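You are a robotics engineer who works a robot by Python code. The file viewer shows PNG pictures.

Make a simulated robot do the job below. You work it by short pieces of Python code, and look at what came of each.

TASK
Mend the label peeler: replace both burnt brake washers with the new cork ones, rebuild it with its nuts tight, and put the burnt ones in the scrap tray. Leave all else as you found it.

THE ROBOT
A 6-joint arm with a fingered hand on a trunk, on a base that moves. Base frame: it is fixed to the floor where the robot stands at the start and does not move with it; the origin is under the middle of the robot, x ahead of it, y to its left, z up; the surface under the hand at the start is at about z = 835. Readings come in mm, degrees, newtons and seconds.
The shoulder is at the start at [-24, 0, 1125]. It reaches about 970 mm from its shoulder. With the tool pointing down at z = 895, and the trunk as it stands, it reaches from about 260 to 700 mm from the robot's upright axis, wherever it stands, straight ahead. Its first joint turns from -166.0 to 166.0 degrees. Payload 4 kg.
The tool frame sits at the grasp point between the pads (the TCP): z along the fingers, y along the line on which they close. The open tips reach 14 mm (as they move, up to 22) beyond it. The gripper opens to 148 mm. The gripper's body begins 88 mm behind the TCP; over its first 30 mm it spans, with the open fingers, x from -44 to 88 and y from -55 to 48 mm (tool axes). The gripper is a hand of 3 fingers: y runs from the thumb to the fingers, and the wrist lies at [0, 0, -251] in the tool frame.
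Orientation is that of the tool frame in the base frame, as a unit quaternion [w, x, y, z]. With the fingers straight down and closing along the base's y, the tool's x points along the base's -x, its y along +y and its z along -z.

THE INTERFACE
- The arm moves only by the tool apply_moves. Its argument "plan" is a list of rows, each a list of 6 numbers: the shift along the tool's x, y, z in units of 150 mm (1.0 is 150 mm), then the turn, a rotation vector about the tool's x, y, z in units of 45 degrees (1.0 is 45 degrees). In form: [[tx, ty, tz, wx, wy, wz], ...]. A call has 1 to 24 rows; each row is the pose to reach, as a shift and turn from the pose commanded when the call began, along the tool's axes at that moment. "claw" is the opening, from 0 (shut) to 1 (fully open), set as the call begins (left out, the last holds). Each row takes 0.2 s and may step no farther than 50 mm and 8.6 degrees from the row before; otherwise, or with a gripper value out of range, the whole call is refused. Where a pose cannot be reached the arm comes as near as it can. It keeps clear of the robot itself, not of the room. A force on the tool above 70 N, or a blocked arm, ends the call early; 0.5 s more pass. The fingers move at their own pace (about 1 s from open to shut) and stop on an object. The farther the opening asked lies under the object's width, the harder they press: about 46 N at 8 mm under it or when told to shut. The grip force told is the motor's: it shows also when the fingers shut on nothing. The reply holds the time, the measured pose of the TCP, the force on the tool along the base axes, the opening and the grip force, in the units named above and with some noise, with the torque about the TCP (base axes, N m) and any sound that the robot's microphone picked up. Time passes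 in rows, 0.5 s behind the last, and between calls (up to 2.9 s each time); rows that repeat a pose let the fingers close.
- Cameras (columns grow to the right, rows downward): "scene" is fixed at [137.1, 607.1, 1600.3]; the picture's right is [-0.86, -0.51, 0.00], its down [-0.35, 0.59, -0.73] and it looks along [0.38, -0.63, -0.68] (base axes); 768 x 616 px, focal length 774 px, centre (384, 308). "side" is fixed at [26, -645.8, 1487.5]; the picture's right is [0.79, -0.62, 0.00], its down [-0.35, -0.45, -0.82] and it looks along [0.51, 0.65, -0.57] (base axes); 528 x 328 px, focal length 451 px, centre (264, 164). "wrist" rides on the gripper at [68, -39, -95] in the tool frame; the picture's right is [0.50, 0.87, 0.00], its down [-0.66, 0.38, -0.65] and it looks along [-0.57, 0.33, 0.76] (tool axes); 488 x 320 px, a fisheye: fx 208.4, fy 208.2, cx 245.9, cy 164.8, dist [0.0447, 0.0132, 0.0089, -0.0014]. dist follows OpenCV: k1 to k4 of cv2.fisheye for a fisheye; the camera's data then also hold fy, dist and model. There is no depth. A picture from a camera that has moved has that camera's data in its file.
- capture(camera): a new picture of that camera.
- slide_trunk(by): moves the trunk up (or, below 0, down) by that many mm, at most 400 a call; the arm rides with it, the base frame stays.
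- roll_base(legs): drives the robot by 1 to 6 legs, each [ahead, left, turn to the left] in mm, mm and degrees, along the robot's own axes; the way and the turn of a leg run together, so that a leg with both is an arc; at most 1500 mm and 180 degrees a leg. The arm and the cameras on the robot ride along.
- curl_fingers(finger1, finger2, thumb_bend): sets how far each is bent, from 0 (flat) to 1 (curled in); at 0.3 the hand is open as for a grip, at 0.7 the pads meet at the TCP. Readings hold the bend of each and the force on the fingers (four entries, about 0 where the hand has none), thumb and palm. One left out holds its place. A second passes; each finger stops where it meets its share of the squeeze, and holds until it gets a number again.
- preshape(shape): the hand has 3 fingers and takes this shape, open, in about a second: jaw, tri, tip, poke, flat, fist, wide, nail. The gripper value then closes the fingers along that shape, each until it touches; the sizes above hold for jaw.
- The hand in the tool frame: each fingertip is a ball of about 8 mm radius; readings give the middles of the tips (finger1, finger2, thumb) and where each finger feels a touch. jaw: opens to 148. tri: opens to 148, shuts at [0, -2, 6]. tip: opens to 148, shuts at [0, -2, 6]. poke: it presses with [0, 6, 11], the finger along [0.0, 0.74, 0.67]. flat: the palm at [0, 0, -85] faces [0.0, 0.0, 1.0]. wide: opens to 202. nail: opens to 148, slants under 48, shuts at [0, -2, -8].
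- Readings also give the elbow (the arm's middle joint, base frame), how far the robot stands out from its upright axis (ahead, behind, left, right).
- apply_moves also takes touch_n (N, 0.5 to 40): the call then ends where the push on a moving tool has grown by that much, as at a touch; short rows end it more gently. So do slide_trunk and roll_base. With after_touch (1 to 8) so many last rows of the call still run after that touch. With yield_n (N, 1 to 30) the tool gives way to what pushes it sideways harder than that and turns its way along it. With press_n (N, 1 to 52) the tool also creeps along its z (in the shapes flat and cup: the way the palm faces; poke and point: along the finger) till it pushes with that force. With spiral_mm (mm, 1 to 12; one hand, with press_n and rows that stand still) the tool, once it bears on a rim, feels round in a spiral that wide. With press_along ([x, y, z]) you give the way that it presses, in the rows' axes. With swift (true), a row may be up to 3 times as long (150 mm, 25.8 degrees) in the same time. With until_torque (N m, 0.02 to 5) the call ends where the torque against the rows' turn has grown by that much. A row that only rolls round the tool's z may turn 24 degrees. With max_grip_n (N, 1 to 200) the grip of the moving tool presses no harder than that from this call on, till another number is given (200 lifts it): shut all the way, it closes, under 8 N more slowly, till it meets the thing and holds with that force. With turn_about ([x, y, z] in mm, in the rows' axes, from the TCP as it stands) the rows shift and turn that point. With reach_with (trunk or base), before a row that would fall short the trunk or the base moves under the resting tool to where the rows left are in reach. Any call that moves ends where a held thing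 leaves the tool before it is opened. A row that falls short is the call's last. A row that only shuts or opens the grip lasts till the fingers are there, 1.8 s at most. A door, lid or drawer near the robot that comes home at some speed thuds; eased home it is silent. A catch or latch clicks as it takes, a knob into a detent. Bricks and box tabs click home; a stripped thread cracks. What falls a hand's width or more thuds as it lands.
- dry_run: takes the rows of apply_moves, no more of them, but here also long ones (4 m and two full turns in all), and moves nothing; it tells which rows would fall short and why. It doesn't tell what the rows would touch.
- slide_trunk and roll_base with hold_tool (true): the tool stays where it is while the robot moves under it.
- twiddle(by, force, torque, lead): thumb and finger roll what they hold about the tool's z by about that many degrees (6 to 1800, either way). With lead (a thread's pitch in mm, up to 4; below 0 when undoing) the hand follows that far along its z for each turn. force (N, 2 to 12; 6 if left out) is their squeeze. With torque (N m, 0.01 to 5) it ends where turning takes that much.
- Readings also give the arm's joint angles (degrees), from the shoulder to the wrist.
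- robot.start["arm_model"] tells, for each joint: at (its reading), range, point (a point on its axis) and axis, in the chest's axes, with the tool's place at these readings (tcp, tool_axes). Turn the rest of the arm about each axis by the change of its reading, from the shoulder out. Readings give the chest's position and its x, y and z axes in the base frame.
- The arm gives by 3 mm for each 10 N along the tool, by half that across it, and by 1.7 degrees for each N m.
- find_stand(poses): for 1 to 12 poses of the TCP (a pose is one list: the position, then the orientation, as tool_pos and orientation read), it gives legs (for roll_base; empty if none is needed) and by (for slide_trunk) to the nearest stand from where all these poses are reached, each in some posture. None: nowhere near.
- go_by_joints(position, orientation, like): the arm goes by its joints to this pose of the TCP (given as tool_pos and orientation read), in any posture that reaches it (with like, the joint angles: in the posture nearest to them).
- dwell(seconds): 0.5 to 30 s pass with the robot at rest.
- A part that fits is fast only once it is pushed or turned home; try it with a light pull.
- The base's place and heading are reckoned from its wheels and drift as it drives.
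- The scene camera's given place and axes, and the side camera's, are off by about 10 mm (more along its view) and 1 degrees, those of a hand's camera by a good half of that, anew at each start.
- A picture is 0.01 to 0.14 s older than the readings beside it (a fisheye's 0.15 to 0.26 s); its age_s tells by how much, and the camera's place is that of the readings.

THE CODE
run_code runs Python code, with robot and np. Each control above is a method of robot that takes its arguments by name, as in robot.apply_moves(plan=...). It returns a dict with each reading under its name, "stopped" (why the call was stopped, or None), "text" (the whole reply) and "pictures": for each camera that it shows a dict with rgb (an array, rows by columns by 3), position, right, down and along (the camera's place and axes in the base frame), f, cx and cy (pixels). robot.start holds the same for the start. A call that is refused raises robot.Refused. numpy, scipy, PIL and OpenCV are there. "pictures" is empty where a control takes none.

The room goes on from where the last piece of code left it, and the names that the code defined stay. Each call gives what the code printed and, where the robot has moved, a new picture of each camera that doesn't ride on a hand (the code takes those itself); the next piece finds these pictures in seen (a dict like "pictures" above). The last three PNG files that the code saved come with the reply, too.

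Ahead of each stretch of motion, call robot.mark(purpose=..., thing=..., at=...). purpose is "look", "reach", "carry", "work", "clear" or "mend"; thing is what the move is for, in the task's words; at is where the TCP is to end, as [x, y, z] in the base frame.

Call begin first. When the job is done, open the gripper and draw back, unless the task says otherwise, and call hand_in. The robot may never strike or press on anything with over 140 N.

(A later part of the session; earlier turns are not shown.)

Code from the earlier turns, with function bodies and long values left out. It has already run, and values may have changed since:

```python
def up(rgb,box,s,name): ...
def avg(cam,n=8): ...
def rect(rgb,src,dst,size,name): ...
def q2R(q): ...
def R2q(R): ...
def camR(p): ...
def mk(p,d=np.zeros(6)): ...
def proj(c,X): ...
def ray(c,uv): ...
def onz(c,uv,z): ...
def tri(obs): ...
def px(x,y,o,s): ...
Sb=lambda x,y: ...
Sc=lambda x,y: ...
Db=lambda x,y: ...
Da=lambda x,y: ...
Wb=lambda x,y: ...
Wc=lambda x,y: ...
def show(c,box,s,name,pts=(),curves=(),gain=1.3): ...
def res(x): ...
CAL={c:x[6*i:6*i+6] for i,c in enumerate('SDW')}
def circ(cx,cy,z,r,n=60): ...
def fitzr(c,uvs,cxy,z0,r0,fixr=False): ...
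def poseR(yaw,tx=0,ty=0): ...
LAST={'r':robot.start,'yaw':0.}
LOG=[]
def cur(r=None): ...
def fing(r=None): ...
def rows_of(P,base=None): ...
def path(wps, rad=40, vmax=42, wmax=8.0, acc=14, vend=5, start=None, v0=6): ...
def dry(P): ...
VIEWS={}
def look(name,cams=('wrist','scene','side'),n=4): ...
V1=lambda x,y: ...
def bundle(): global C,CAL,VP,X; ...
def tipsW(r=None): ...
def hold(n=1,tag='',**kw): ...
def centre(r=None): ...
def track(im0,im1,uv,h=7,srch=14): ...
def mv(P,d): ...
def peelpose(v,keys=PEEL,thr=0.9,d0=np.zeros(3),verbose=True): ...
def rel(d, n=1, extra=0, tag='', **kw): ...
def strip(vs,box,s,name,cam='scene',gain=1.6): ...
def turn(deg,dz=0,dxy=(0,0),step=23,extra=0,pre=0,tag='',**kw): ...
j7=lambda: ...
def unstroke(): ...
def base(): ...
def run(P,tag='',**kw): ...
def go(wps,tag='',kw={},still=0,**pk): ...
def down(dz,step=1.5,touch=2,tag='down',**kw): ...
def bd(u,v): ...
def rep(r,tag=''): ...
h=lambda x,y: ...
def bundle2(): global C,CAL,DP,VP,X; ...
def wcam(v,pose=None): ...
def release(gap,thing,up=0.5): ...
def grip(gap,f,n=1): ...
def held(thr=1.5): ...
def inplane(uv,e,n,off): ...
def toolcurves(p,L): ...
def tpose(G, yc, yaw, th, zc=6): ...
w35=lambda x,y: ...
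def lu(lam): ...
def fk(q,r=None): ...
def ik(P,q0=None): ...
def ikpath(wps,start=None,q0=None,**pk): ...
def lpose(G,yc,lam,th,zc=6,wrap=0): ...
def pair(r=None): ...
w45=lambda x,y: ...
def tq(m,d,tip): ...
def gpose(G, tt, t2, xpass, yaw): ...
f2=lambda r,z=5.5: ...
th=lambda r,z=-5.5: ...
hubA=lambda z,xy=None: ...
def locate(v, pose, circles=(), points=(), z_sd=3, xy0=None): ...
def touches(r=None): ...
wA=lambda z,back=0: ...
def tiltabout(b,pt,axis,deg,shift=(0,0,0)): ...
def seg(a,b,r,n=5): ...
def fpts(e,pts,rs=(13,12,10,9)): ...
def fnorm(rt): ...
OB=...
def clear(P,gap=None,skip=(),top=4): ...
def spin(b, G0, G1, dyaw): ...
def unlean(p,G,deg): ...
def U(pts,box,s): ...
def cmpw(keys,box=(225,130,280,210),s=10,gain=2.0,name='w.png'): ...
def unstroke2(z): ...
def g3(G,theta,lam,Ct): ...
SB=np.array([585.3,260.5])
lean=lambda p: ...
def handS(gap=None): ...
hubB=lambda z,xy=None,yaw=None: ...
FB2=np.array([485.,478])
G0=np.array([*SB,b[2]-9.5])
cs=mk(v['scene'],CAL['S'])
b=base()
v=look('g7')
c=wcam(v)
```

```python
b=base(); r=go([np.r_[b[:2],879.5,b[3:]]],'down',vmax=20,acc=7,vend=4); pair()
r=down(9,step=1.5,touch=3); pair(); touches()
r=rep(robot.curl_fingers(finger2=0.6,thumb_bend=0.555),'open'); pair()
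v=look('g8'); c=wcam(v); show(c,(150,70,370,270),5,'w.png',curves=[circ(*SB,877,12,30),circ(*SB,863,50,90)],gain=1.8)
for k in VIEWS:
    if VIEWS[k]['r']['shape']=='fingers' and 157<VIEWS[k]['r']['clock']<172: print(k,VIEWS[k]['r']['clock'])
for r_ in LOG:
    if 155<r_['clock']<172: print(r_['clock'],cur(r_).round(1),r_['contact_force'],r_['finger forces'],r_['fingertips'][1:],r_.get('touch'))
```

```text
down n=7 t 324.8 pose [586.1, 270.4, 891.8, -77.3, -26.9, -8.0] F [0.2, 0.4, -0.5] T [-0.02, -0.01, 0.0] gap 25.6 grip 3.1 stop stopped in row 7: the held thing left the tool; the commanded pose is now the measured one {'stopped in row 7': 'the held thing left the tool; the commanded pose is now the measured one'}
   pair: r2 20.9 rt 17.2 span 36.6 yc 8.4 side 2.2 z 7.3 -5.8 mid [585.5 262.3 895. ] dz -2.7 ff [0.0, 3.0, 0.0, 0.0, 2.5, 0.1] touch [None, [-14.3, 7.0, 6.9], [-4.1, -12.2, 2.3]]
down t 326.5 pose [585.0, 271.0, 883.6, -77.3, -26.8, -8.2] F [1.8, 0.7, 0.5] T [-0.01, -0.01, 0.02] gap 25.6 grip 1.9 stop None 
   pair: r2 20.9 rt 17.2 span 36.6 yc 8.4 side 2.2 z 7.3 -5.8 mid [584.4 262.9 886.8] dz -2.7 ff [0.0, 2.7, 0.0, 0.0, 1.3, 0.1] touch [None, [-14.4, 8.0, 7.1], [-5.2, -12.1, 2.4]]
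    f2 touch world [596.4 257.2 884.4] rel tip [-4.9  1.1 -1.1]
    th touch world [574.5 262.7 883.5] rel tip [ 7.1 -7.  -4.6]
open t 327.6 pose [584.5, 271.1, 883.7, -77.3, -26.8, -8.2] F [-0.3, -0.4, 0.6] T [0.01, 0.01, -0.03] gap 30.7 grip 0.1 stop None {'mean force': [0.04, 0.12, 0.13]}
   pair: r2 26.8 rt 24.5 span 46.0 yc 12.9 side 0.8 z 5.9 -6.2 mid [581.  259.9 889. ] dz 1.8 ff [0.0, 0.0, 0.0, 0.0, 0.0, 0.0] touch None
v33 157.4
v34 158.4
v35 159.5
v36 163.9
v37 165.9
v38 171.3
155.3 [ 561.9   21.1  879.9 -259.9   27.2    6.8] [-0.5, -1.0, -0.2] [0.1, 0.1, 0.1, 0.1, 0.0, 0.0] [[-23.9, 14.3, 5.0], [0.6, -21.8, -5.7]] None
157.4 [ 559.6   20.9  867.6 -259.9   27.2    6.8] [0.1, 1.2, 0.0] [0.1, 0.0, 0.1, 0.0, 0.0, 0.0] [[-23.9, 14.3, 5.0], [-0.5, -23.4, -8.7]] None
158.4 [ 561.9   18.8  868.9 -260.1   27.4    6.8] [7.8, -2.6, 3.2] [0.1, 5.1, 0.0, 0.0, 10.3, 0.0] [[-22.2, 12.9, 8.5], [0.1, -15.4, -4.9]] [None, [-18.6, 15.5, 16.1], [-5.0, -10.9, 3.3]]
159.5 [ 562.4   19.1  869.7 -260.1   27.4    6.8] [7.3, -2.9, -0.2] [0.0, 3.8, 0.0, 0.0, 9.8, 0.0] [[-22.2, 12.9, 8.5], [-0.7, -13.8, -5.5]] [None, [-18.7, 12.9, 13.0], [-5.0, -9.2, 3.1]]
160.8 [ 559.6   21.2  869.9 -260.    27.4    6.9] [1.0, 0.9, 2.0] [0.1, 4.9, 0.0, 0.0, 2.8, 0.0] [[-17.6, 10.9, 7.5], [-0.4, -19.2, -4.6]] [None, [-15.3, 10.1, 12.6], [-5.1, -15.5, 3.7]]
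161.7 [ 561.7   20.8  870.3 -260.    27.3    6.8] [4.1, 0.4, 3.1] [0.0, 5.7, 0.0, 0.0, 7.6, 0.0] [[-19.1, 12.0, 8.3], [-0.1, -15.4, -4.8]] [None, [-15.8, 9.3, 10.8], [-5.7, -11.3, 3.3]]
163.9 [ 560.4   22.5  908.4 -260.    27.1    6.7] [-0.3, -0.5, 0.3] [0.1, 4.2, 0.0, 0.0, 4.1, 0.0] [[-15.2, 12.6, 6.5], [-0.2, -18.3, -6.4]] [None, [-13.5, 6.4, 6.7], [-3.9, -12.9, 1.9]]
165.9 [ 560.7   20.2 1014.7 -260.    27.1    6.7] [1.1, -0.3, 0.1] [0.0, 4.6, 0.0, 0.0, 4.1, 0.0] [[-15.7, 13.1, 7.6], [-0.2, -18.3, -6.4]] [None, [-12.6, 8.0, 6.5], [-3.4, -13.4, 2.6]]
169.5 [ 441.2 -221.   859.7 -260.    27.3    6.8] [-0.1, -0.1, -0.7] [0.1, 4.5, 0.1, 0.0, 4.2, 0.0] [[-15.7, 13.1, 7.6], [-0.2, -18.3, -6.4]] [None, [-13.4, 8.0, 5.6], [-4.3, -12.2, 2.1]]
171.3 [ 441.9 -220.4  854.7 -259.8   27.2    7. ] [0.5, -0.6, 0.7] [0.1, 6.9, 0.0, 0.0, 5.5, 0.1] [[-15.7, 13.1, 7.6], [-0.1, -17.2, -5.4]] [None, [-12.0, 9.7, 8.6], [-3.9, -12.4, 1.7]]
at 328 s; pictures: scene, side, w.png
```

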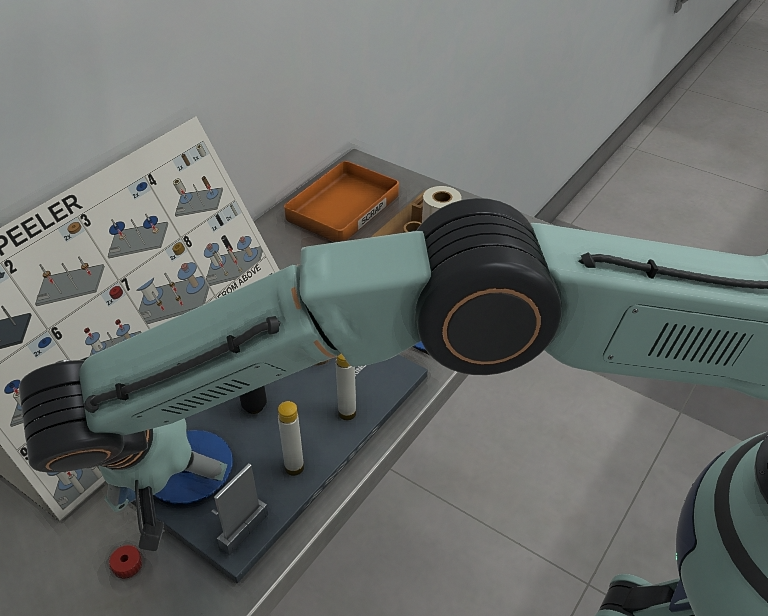

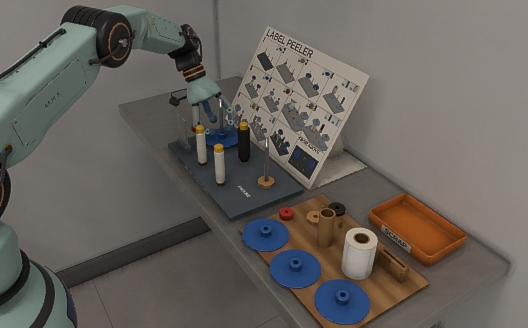

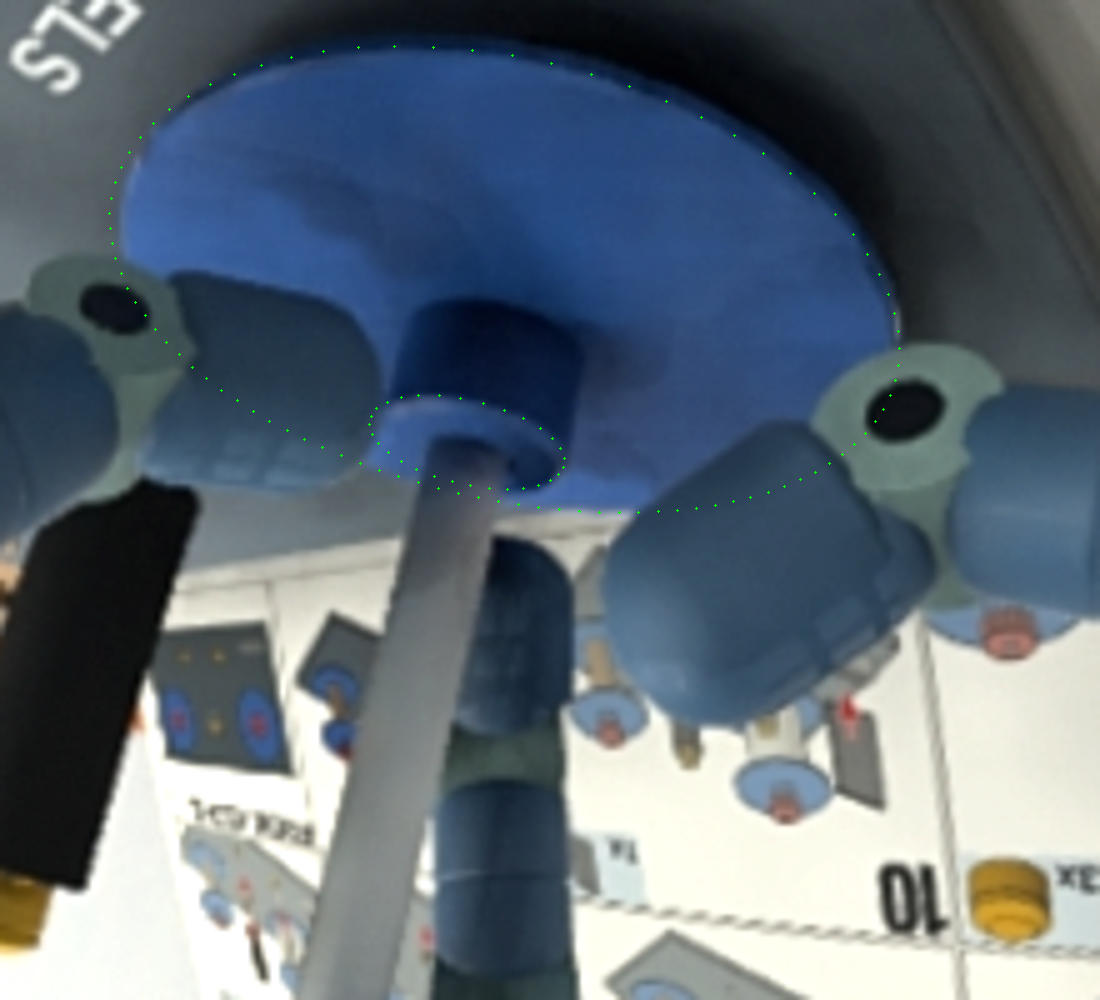

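```python
b=base(); z0=b[2]
r=run([b+[0.4,0,-d,0,0,0] for d in (4,8.5,11.5,13.3,14.8,16,17.2,18.4)],'down',touch_n=2,max_grip_n=12); pair(); touches()
b=base(); r=run([b+[0,0,0.9,0,0,0]],'up')
r=rep(robot.curl_fingers(finger2=0.665,thumb_bend=0.595),'curl'); pair(); touches(); fing()
v=look('g9'); c=wcam(v); show(c,(150,70,370,270),5,'w.png',curves=[circ(*SB,877,12,30),circ(*SB,863,50,90)],gain=1.8)
```

```text
down t 329.9 pose [583.8, 271.5, 866.4, -77.3, -26.8, -8.2] F [0.5, -0.1, 1.7] T [-0.01, -0.04, -0.03] gap 29.9 grip 0.9 stop stopped in row 8: the force on the tool changed by as much as was asked; the commanded pose now lies on the row's line, as far along as the tool got {'stopped in row 8': "the force on the tool changed by as much as was asked; the commanded pose now lies on the row's line, as far along as the tool got"}
   pair: r2 26.8 rt 24.1 span 45.7 yc 13.0 side 1.1 z 5.9 -7.3 mid [580.5 260.3 872.4] dz 0.6 ff [0.0, 1.8, 0.1, 0.0, 0.0, 0.1] touch [None, [-20.3, 15.5, 14.1], None]
    f2 touch world [604.6 251.2 864. ] rel tip [ 3.1 -0.3 -8.6]
up t 330.4 pose [584.6, 269.8, 865.9, -77.3, -26.8, -8.2] F [0.0, -0.1, 0.5] T [0.01, 0.0, 0.01] gap 29.2 grip 0.0 stop None 
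curl t 331.4 pose [586.9, 270.2, 870.3, -77.4, -27.0, -8.3] F [0.7, 1.1, 5.0] T [-0.13, -0.09, 0.06] gap 23.8 grip 3.8 stop None {'mean force': [0.29, 0.1, 2.83]}
   pair: r2 22.8 rt 15.9 span 37.7 yc 10.0 side 3.0 z 9.6 -8.1 mid [586.5 260.6 874.3] dz -5.4 ff [0.0, 6.6, 0.0, 0.0, 1.5, 0.0] touch [None, [-16.3, 13.0, 13.7], [-5.7, -11.1, -1.4]]
    f2 touch world [604.5 252.9 866.4] rel tip [ 1.8  1.7 -5.2]
    th touch world [577.  263.4 873.8] rel tip [ 6.6 -6.5 -3.2]
   bend [0.78, 0.61, 0.59] ff [0.0, 6.6, 0.0, 0.0, 1.5, 0.0] tips [[16.8, 9.3, -31.9], [-19.9, 11.1, 9.6], [-0.4, -15.9, -8.1]] j [-33.7, 64.6, 0.0, 46.0, -32.4, 74.7, 33.1]
at 331 s; pictures: scene, side, w.png
```

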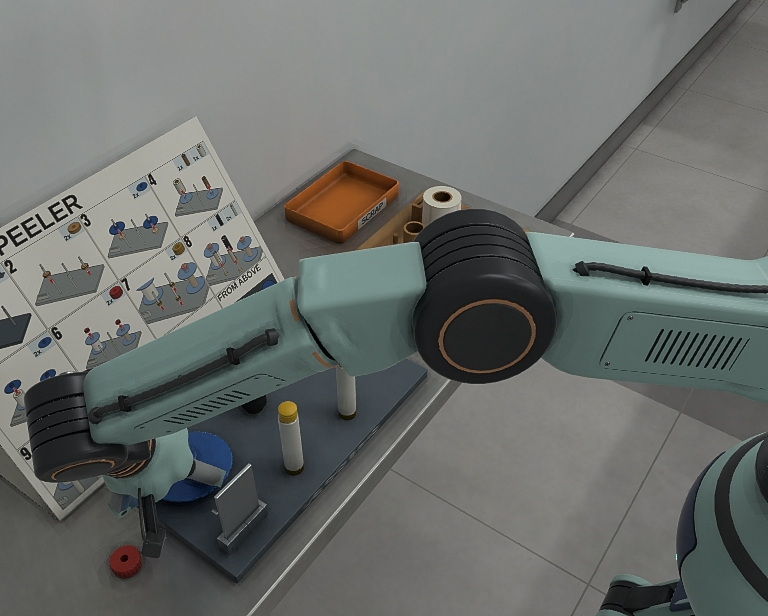

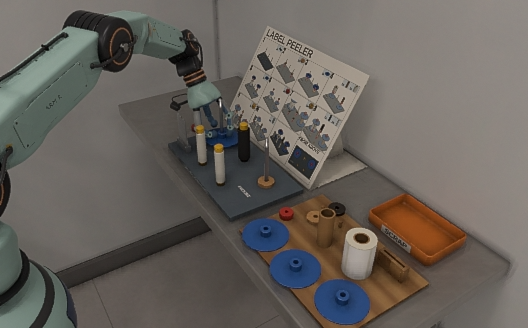

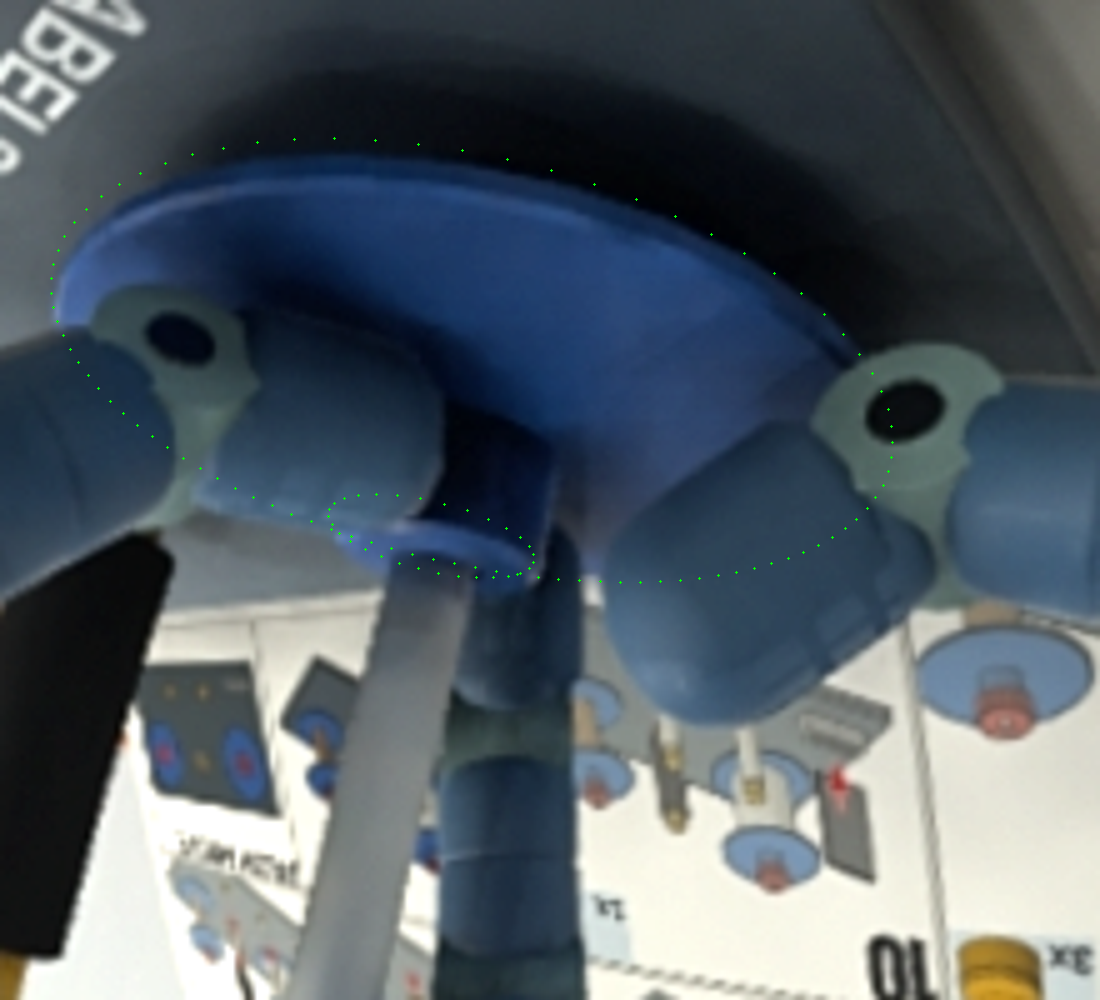

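```python
b=base(); robot.mark(purpose='carry',thing='lower flange',at=[*[float(x) for x in FB2],846.0])
r=run([b+[0,0,z,0,0,0] for z in (1.2,2.6,4.5,8,14,22,29,33)],'lift'); pair(); touches(); fing()
v=look('g10'); c=wcam(v); show(c,(150,70,370,270),5,'w.png',gain=1.8)
```

```text
lift t 333.2 pose [584.8, 270.6, 886.6, -77.3, -26.8, -8.1] F [2.1, -1.6, -0.1] T [-0.02, -0.02, 0.01] gap 26.6 grip 1.0 stop stopped in row 7: the held thing left the tool; the commanded pose is now the measured one {'stopped in row 7': 'the held thing left the tool; the commanded pose is now the measured one'}
   pair: r2 21.6 rt 18.0 span 38.3 yc 9.5 side 1.8 z 10.5 -5.5 mid [583.7 260.9 888.5] dz -4.6 ff [0.1, 2.3, 0.0, 0.1, 0.0, 0.0] touch [None, [-14.4, 5.9, 9.5], None]
    f2 touch world [594.5 255.2 885.1] rel tip [-6.4  2.4 -1.1]
   bend [0.78, 0.61, 0.6] ff [0.1, 2.3, 0.0, 0.1, 0.0, 0.0] tips [[16.8, 9.3, -31.9], [-18.2, 11.6, 10.5], [0.0, -18.0, -5.5]] j [-33.8, 62.8, 0.0, 46.6, -32.0, 75.7, 32.4]
at 333 s; pictures: scene, side, w.png
```

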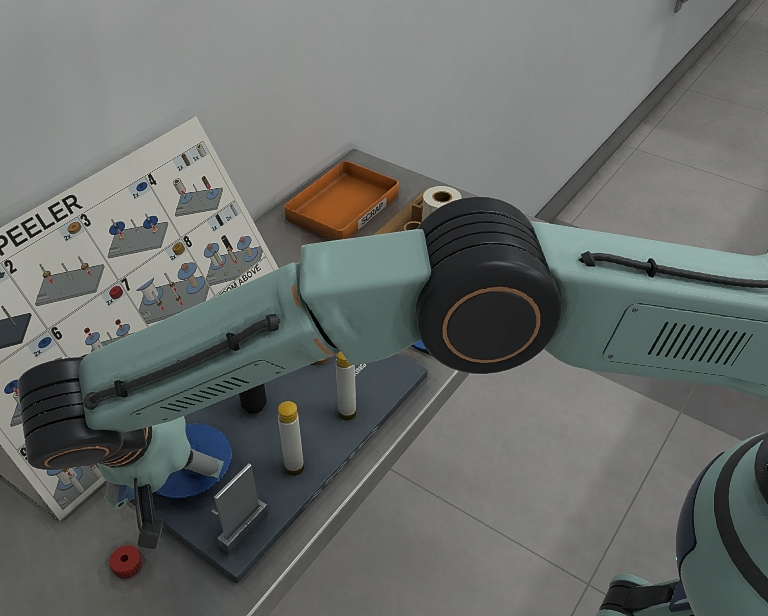

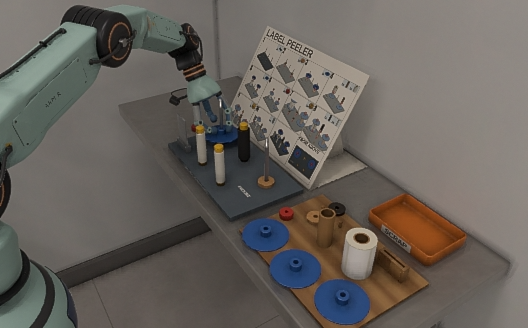

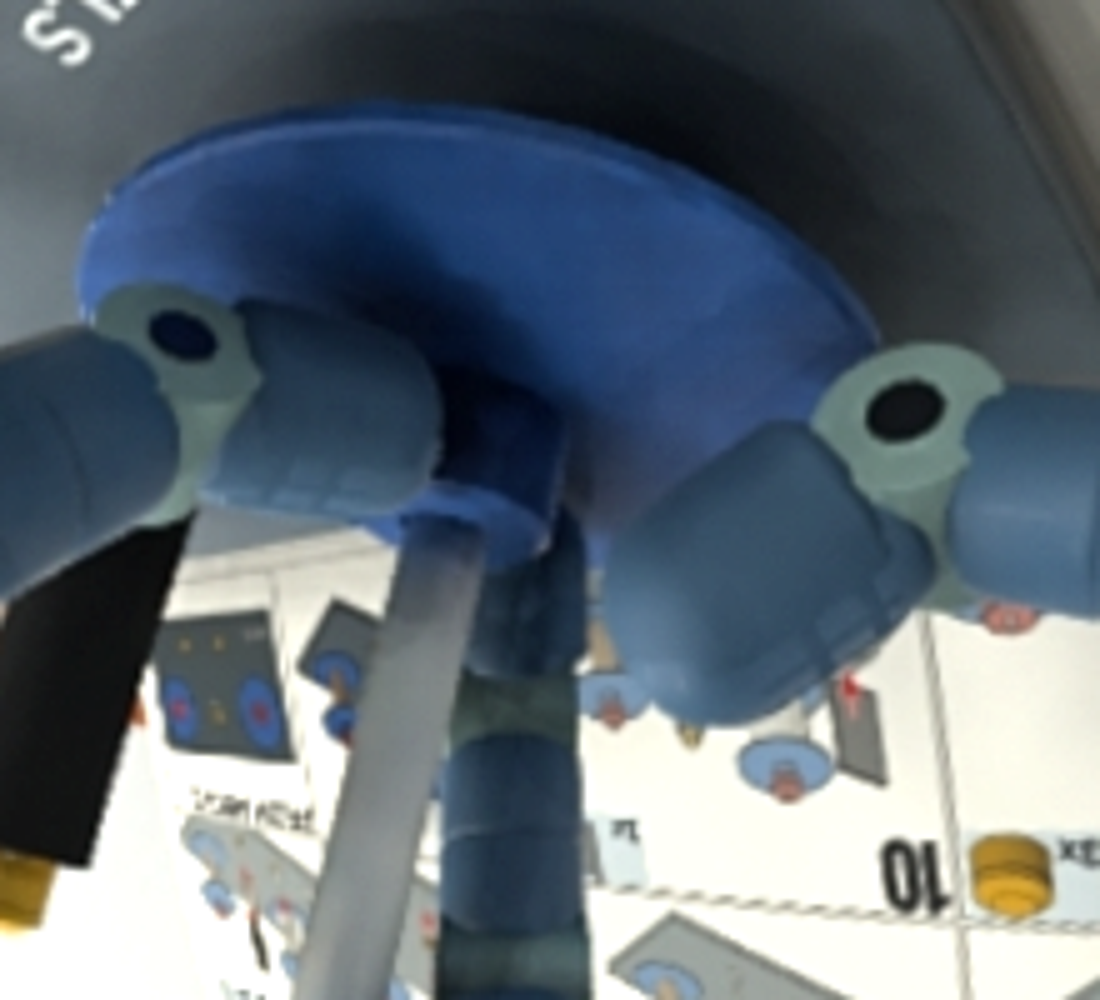

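```python
b=base(); robot.mark(purpose='mend',thing='lower flange',at=[float(b[0]),float(b[1]),869.0])
r=run([b+[0.6*min(1,(i+1)/2),-0.2,-d,0,0,0] for i,d in enumerate((4,9,12.5,14.5,16,17.2,18.3))],'down',touch_n=4); pair(); touches()
r=rep(robot.curl_fingers(finger2=0.665,thumb_bend=0.604),'curl'); pair(); touches(); fing()
v=look('g11'); cmpw(['v36','g11'],box=(150,70,370,270),s=3,gain=1.8)
```

```text
down t 334.9 pose [584.5, 269.6, 872.3, -77.4, -26.9, -8.3] F [2.4, -0.8, 1.3] T [-0.04, -0.04, 0.05] gap 26.6 grip 2.0 stop stopped in row 6: the force on the tool changed by as much as was asked; the commanded pose now lies on the row's line, as far along as the tool got {'stopped in row 6': "the force on the tool changed by as much as was asked; the commanded pose now lies on the row's line, as far along as the tool got"}
   pair: r2 20.4 rt 18.0 span 37.6 yc 9.4 side 1.2 z 11.5 -5.5 mid [583.  259.9 873.6] dz -5.8 ff [0.0, 3.5, 0.0, 0.0, 0.0, 0.0] touch [None, [-14.7, 9.3, 14.6], None]
    f2 touch world [598.3 252.4 866.7] rel tip [-1.4  0.6 -4.1]
curl t 335.8 pose [584.4, 269.7, 872.4, -77.4, -27.0, -8.2] F [-0.5, -0.3, 0.2] T [-0.01, 0.01, -0.01] gap 25.5 grip 0.4 stop None {'mean force': [0.66, -0.33, 0.69]}
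   pair: r2 25.6 rt 16.5 span 40.6 yc 10.4 side 3.9 z 12.1 -4.9 mid [585.2 258.2 874.3] dz -3.4 ff [0.0, 0.0, 0.1, 0.0, 0.1, 0.0] touch None
   bend [0.78, 0.58, 0.61] ff [0.0, 0.0, 0.1, 0.0, 0.1, 0.0] tips [[16.8, 9.3, -31.9], [-22.1, 12.9, 12.1], [0.2, -16.5, -4.9]] j [-33.7, 63.8, 0.0, 46.9, -32.2, 74.7, 33.1]
at 336 s; pictures: scene, side, w.png
```

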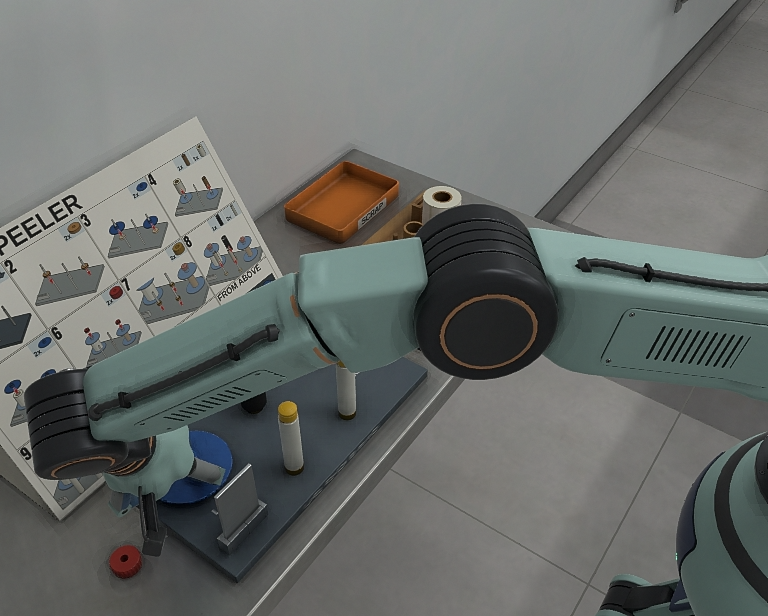

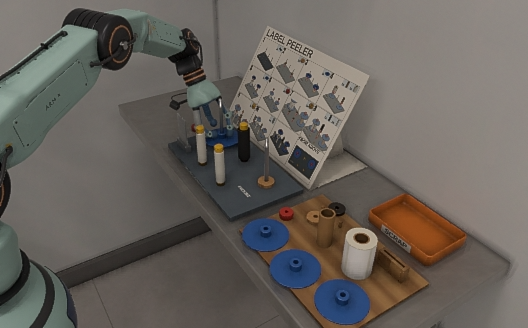

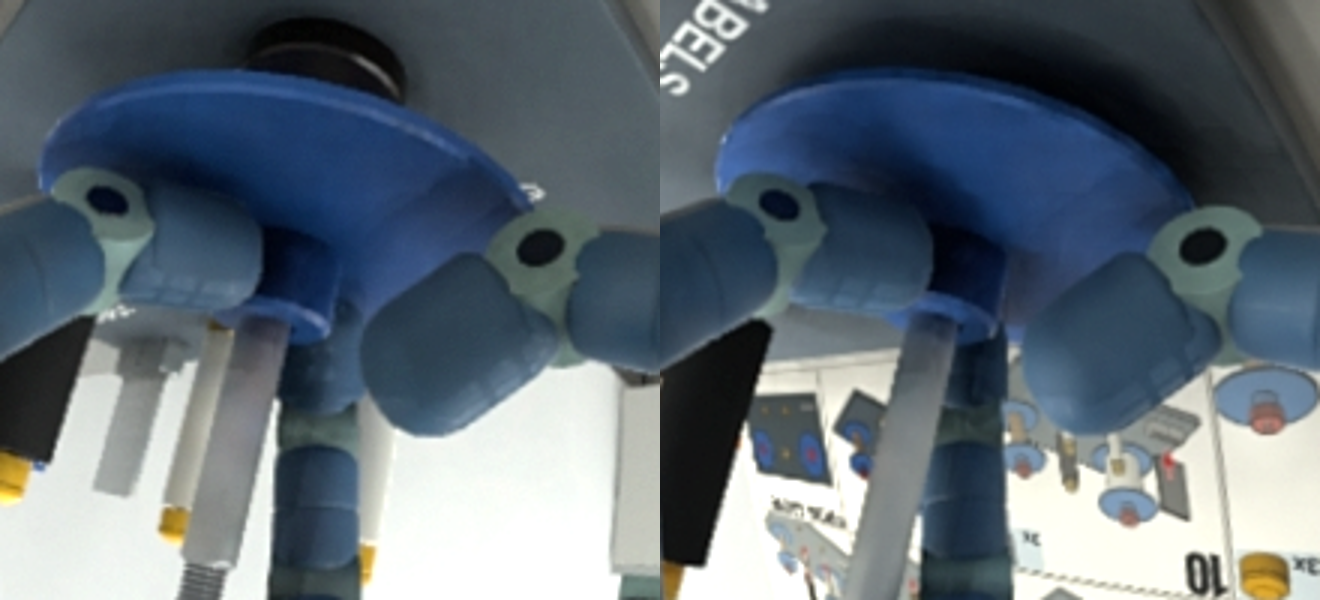

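```python
b=base(); r=run([b+[1.7,0.8,-0.8,0,0,0]],'shift'); pair()
r=rep(robot.curl_fingers(finger2=0.665,thumb_bend=0.604),'curl'); pair(); touches(); fing()
v=look('g12'); cmpw(['v36','g12'],box=(150,70,370,270),s=3,gain=1.8)
```

```text
shift t 336.5 pose [585.0, 270.9, 870.2, -77.4, -27.0, -8.2] F [-0.6, 0.5, 0.9] T [0.0, 0.0, -0.03] gap 25.5 grip 0.0 stop None 
   pair: r2 25.6 rt 16.5 span 40.6 yc 10.4 side 3.9 z 12.1 -4.9 mid [585.8 259.4 872.1] dz -3.4 ff [0.1, 0.1, 0.0, 0.0, 0.2, 0.1] touch [None, None, [-4.7, -11.0, 1.5]]
curl t 337.8 pose [584.9, 270.1, 870.8, -77.4, -27.0, -8.2] F [0.6, -2.2, 1.0] T [-0.04, -0.01, -0.06] gap 25.6 grip 2.6 stop None {'mean force': [-0.22, -1.0, 0.14]}
   pair: r2 22.0 rt 16.2 span 37.2 yc 9.6 side 2.7 z 10.5 -6.4 mid [584.6 260.3 873.5] dz -5.3 ff [0.0, 3.2, 0.0, 0.0, 2.7, 0.1] touch [None, [-14.4, 9.3, 8.5], [-5.4, -12.3, 0.2]]
    f2 touch world [597.8 255.9 870.4] rel tip [-3.1  4.3 -0.4]
    th touch world [574.  262.6 872.7] rel tip [ 5.6 -6.3 -3.4]
   bend [0.78, 0.61, 0.6] ff [0.0, 3.2, 0.0, 0.0, 2.7, 0.1] tips [[16.8, 9.3, -31.9], [-18.9, 11.3, 10.5], [-0.5, -16.2, -6.4]] j [-33.7, 64.3, 0.0, 46.1, -32.2, 74.9, 32.9]
at 338 s; pictures: scene, side, w.png
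```

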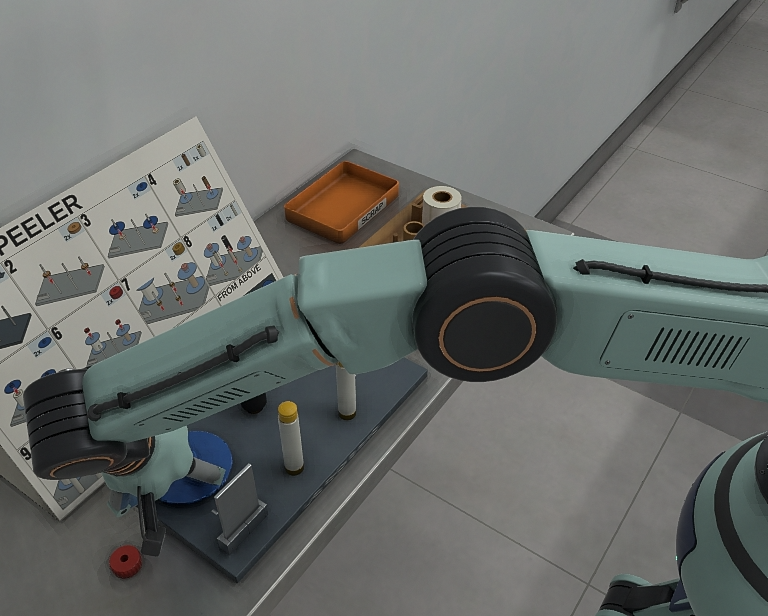

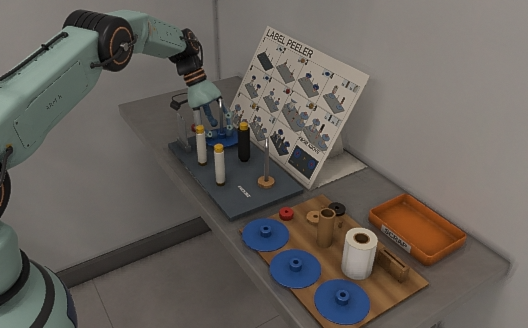

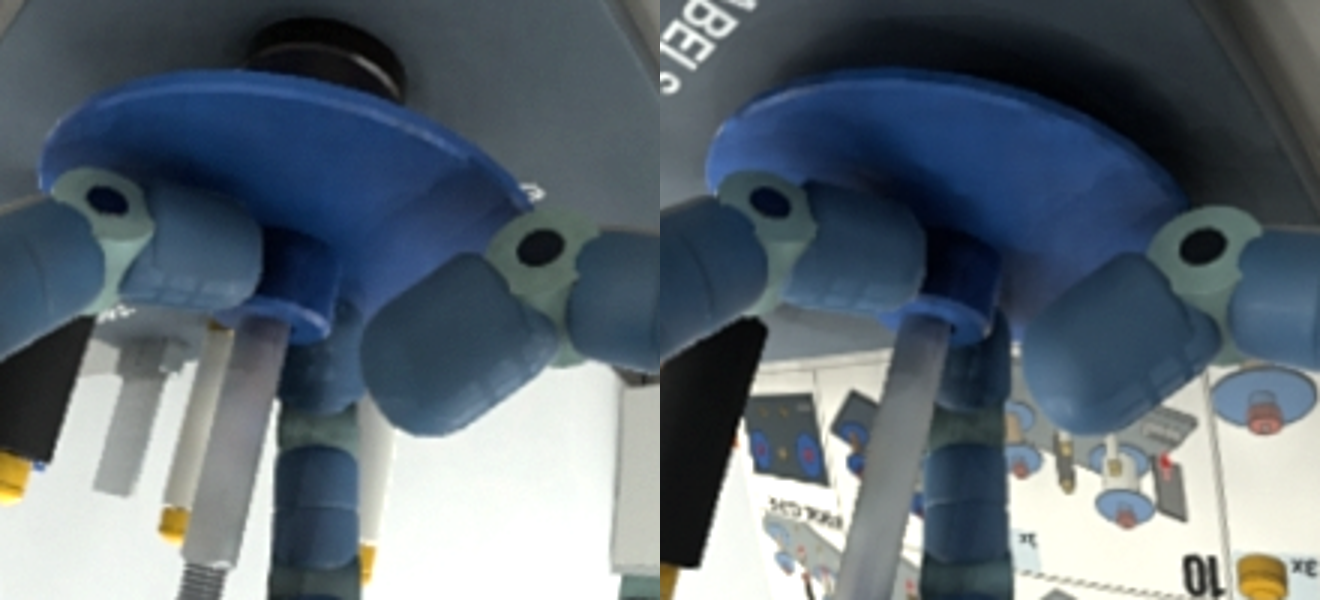

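```python
b=base(); robot.mark(purpose='carry',thing='lower flange',at=[*[float(x) for x in FB2],846.0])
r=run([b+[0,-0.3,z,0,0,0] for z in (2,6,13,23,35,47,57,63)],'lift',max_grip_n=15); pair(); touches(); fing()
v=look('g13'); cmpw(['g12','g13'],box=(150,70,370,270),s=3,gain=1.8)
```

```text
lift t 339.7 pose [586.1, 270.3, 934.5, -77.4, -26.8, -7.9] F [-2.3, -2.8, -1.6] T [0.03, -0.01, -0.04] gap 25.9 grip 4.0 stop None 
   pair: r2 22.0 rt 17.1 span 37.9 yc 9.5 side 2.1 z 10.5 -5.5 mid [585.3 260.5 936.5] dz -4.2 ff [0.0, 2.9, 0.0, 0.0, 4.6, 0.0] touch [None, [-14.9, 6.6, 7.2], [-4.9, -12.2, 1.5]]
    f2 touch world [596.2 255.7 935.3] rel tip [-5.8  3.9  0.9]
    th touch world [575.3 262.6 935.1] rel tip [ 6.7 -6.6 -3.6]
   bend [0.78, 0.61, 0.6] ff [0.0, 2.9, 0.0, 0.0, 4.6, 0.0] tips [[16.8, 9.3, -31.9], [-18.9, 11.3, 10.5], [0.4, -17.1, -5.5]] j [-34.0, 59.3, 0.0, 45.6, -31.3, 79.8, 30.2]
at 340 s; pictures: scene, side, w.png
```

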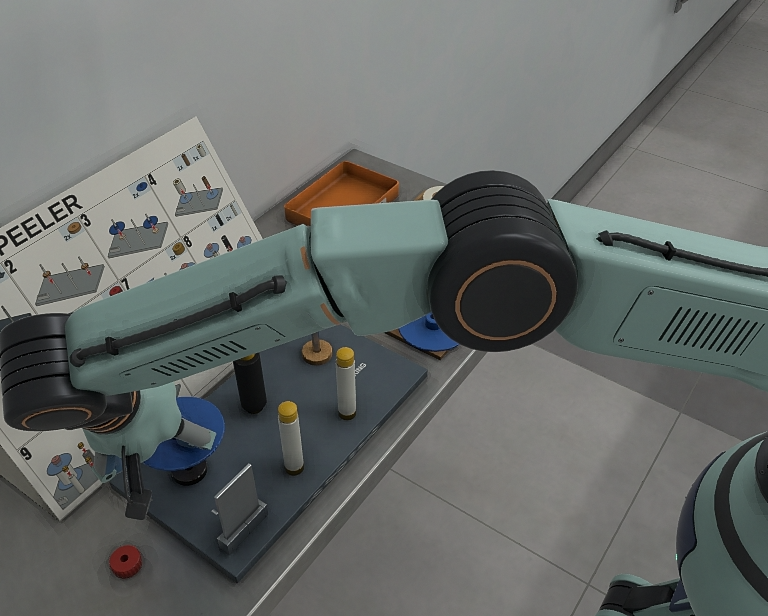

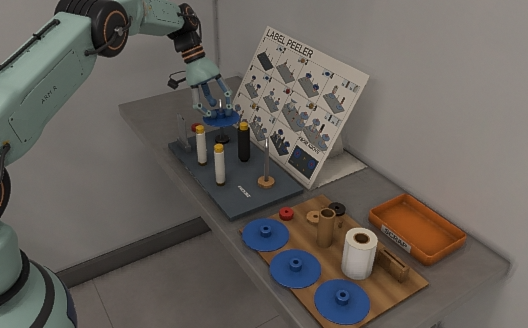

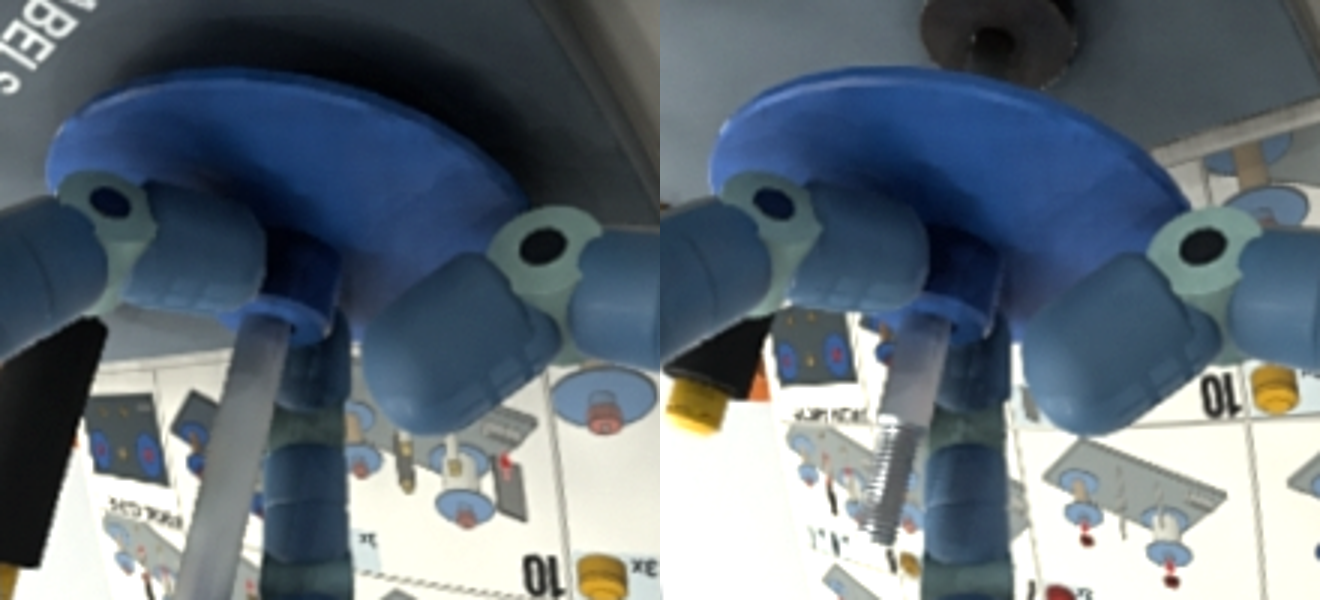

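```python
b=base(); s=np.array([-0.8,-1.5,0,0,0,0])
r=run([b+s*min(1,(i+1)/2)+[0,0,z,0,0,0] for i,z in enumerate((2,6,12,19,26,32,37,41))],'lift'); pair(); touches(); fing()
v=look('g14'); cmpw(['g13','g14'],box=(150,70,370,270),s=3,gain=1.8)
```

```text
lift t 341.6 pose [586.4, 269.3, 976.0, -77.4, -26.8, -8.1] F [0.1, -0.6, 0.0] T [0.06, 0.0, 0.02] gap 24.8 grip 2.8 stop None 
   pair: r2 21.7 rt 15.8 span 36.8 yc 9.0 side 3.0 z 10.1 -6.2 mid [586.5 260.  978.5] dz -5.2 ff [0.0, 2.6, 0.0, 0.0, 2.9, 0.0] touch [None, [-13.8, 8.1, 7.4], [-5.7, -11.0, 0.2]]
    f2 touch world [597.8 255.9 976.2] rel tip [-5.   4.   0.2]
    th touch world [576.8 261.8 978.1] rel tip [ 6.5 -6.4 -3. ]
   bend [0.78, 0.61, 0.61] ff [0.0, 2.6, 0.0, 0.0, 2.9, 0.0] tips [[16.8, 9.3, -31.9], [-18.1, 12.0, 10.1], [-0.4, -15.8, -6.2]] j [-34.2, 56.2, 0.0, 44.8, -31.1, 83.1, 28.3]
at 342 s; pictures: scene, side, w.png
```

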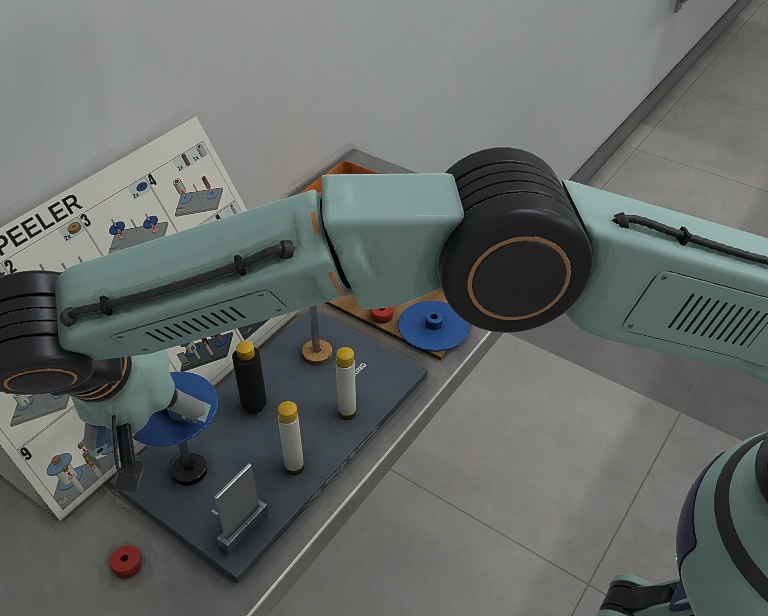

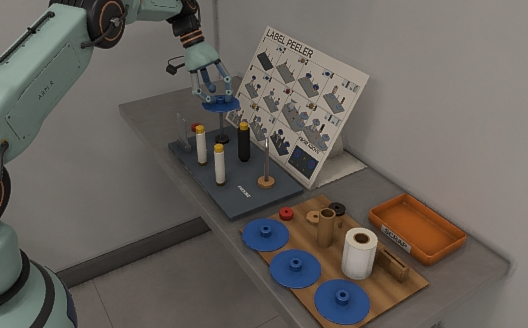

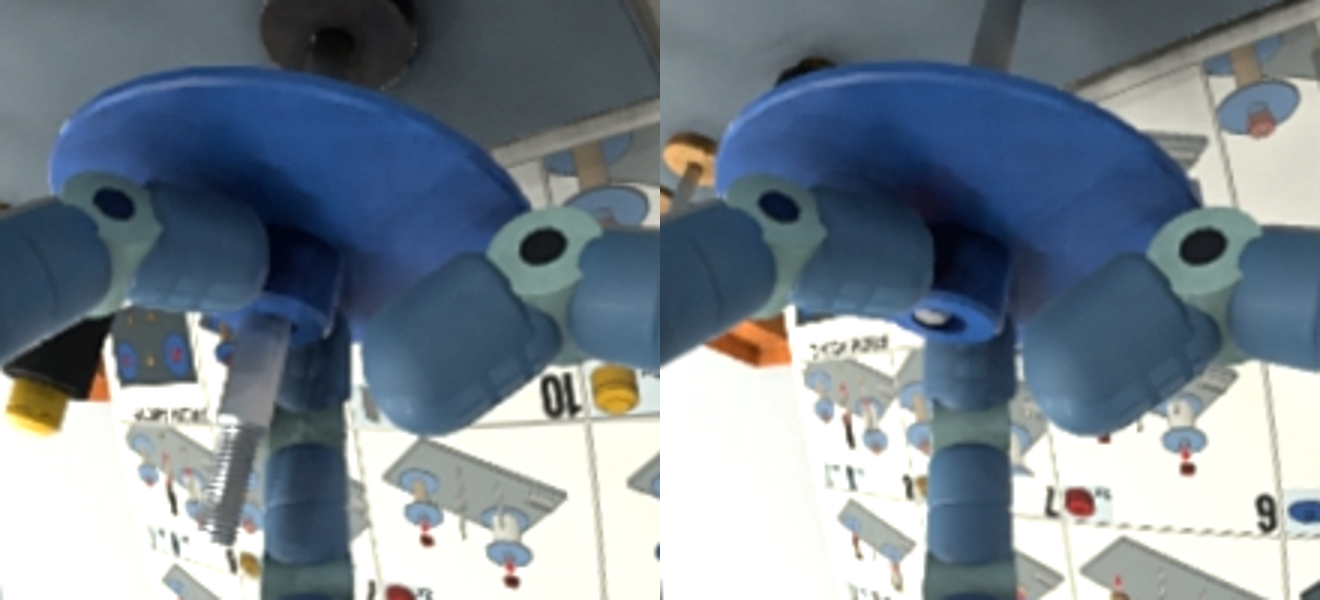

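```python
FB2=np.array([490.,395]); OB.pop('flB'); OB.pop('hubB'); OB['burntB']=(*SB,20,860)
b=base(); G0=np.array([*SB,b[2]-11.5]); pT=spin(b,G0,[*FB2,835],22); pM=spin(b,G0,[*(FB2+[22,-8]),985],18)
W=[b+[0,0,34,0,0,0],pM,pT+[0,0,70,0,0,0],pT+[0,0,7,0,0,0]]; pk=dict(rad=[12,45,30],vmax=28,acc=7,vend=5)
P=path(W,start=b,**pk); print(len(P),clear(P[2:],top=4)); Q=ikpath(W,**pk); print(Q[:,-1].max(),Q.min(0).round(),Q.max(0).round())
Gs=np.array([p[:3]+poseR(*p[3:])@poseR(*b[3:]).T@(G0-b[:3]) for p in P]); print(Gs.round().tolist())
dp=[(round(np.hypot(max(np.hypot(g[0]-487,g[1]-312)-56,0),max(g[2]-948,0)))) for g in Gs]; print(dp)
if Q[:,-1].max()<0.5 and min(dp)>10:
    r=go(W,'carry',**pk); pair()
    v=look('g15'); show(wcam(v),(60,20,440,320),3,'w.png',gain=1.4)
```

```text
15 [('spB', (30.6, 29)), ('nutB', (34.3, 29)), ('plate0', (36.7, 39)), ('plate1', (44.3, 39))]
1.4326815289678052e-09 [-49.  53.   0.  43. -37.  65.  26.   0.] [-34.  61.   0.  60. -31.  86.  33.   0.]
[[585.0, 260.0, 973.0], [585.0, 261.0, 989.0], [576.0, 276.0, 996.0], [563.0, 300.0, 994.0], [549.0, 323.0, 992.0], [536.0, 346.0, 989.0], [522.0, 369.0, 983.0], [509.0, 385.0, 966.0], [500.0, 391.0, 942.0], [494.0, 394.0, 916.0], [491.0, 395.0, 893.0], [490.0, 395.0, 875.0], [490.0, 395.0, 860.0], [490.0, 395.0, 849.0], [490.0, 395.0, 842.0]]
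[61, 68, 63, 50, 44, 41, 37, 27, 24, 26, 27, 27, 27, 27, 27]
carry n=15 t 345.0 pose [487.0, 403.1, 853.3, -55.5, -21.8, -17.4] F [0.5, 0.1, -0.9] T [-0.02, 0.01, 0.04] gap 23.9 grip 2.8 stop None 
   pair: r2 22.8 rt 15.6 span 38.4 yc 8.4 side 3.6 z 9.3 -7.6 mid [490.8 395.5 856.8] dz -5.3 ff [0.1, 2.4, 0.0, 0.0, 2.6, 0.0] touch [None, [-14.5, 8.8, 6.2], [-4.9, -9.6, -1.1]]
at 345 s; pictures: scene, side, w.png
```

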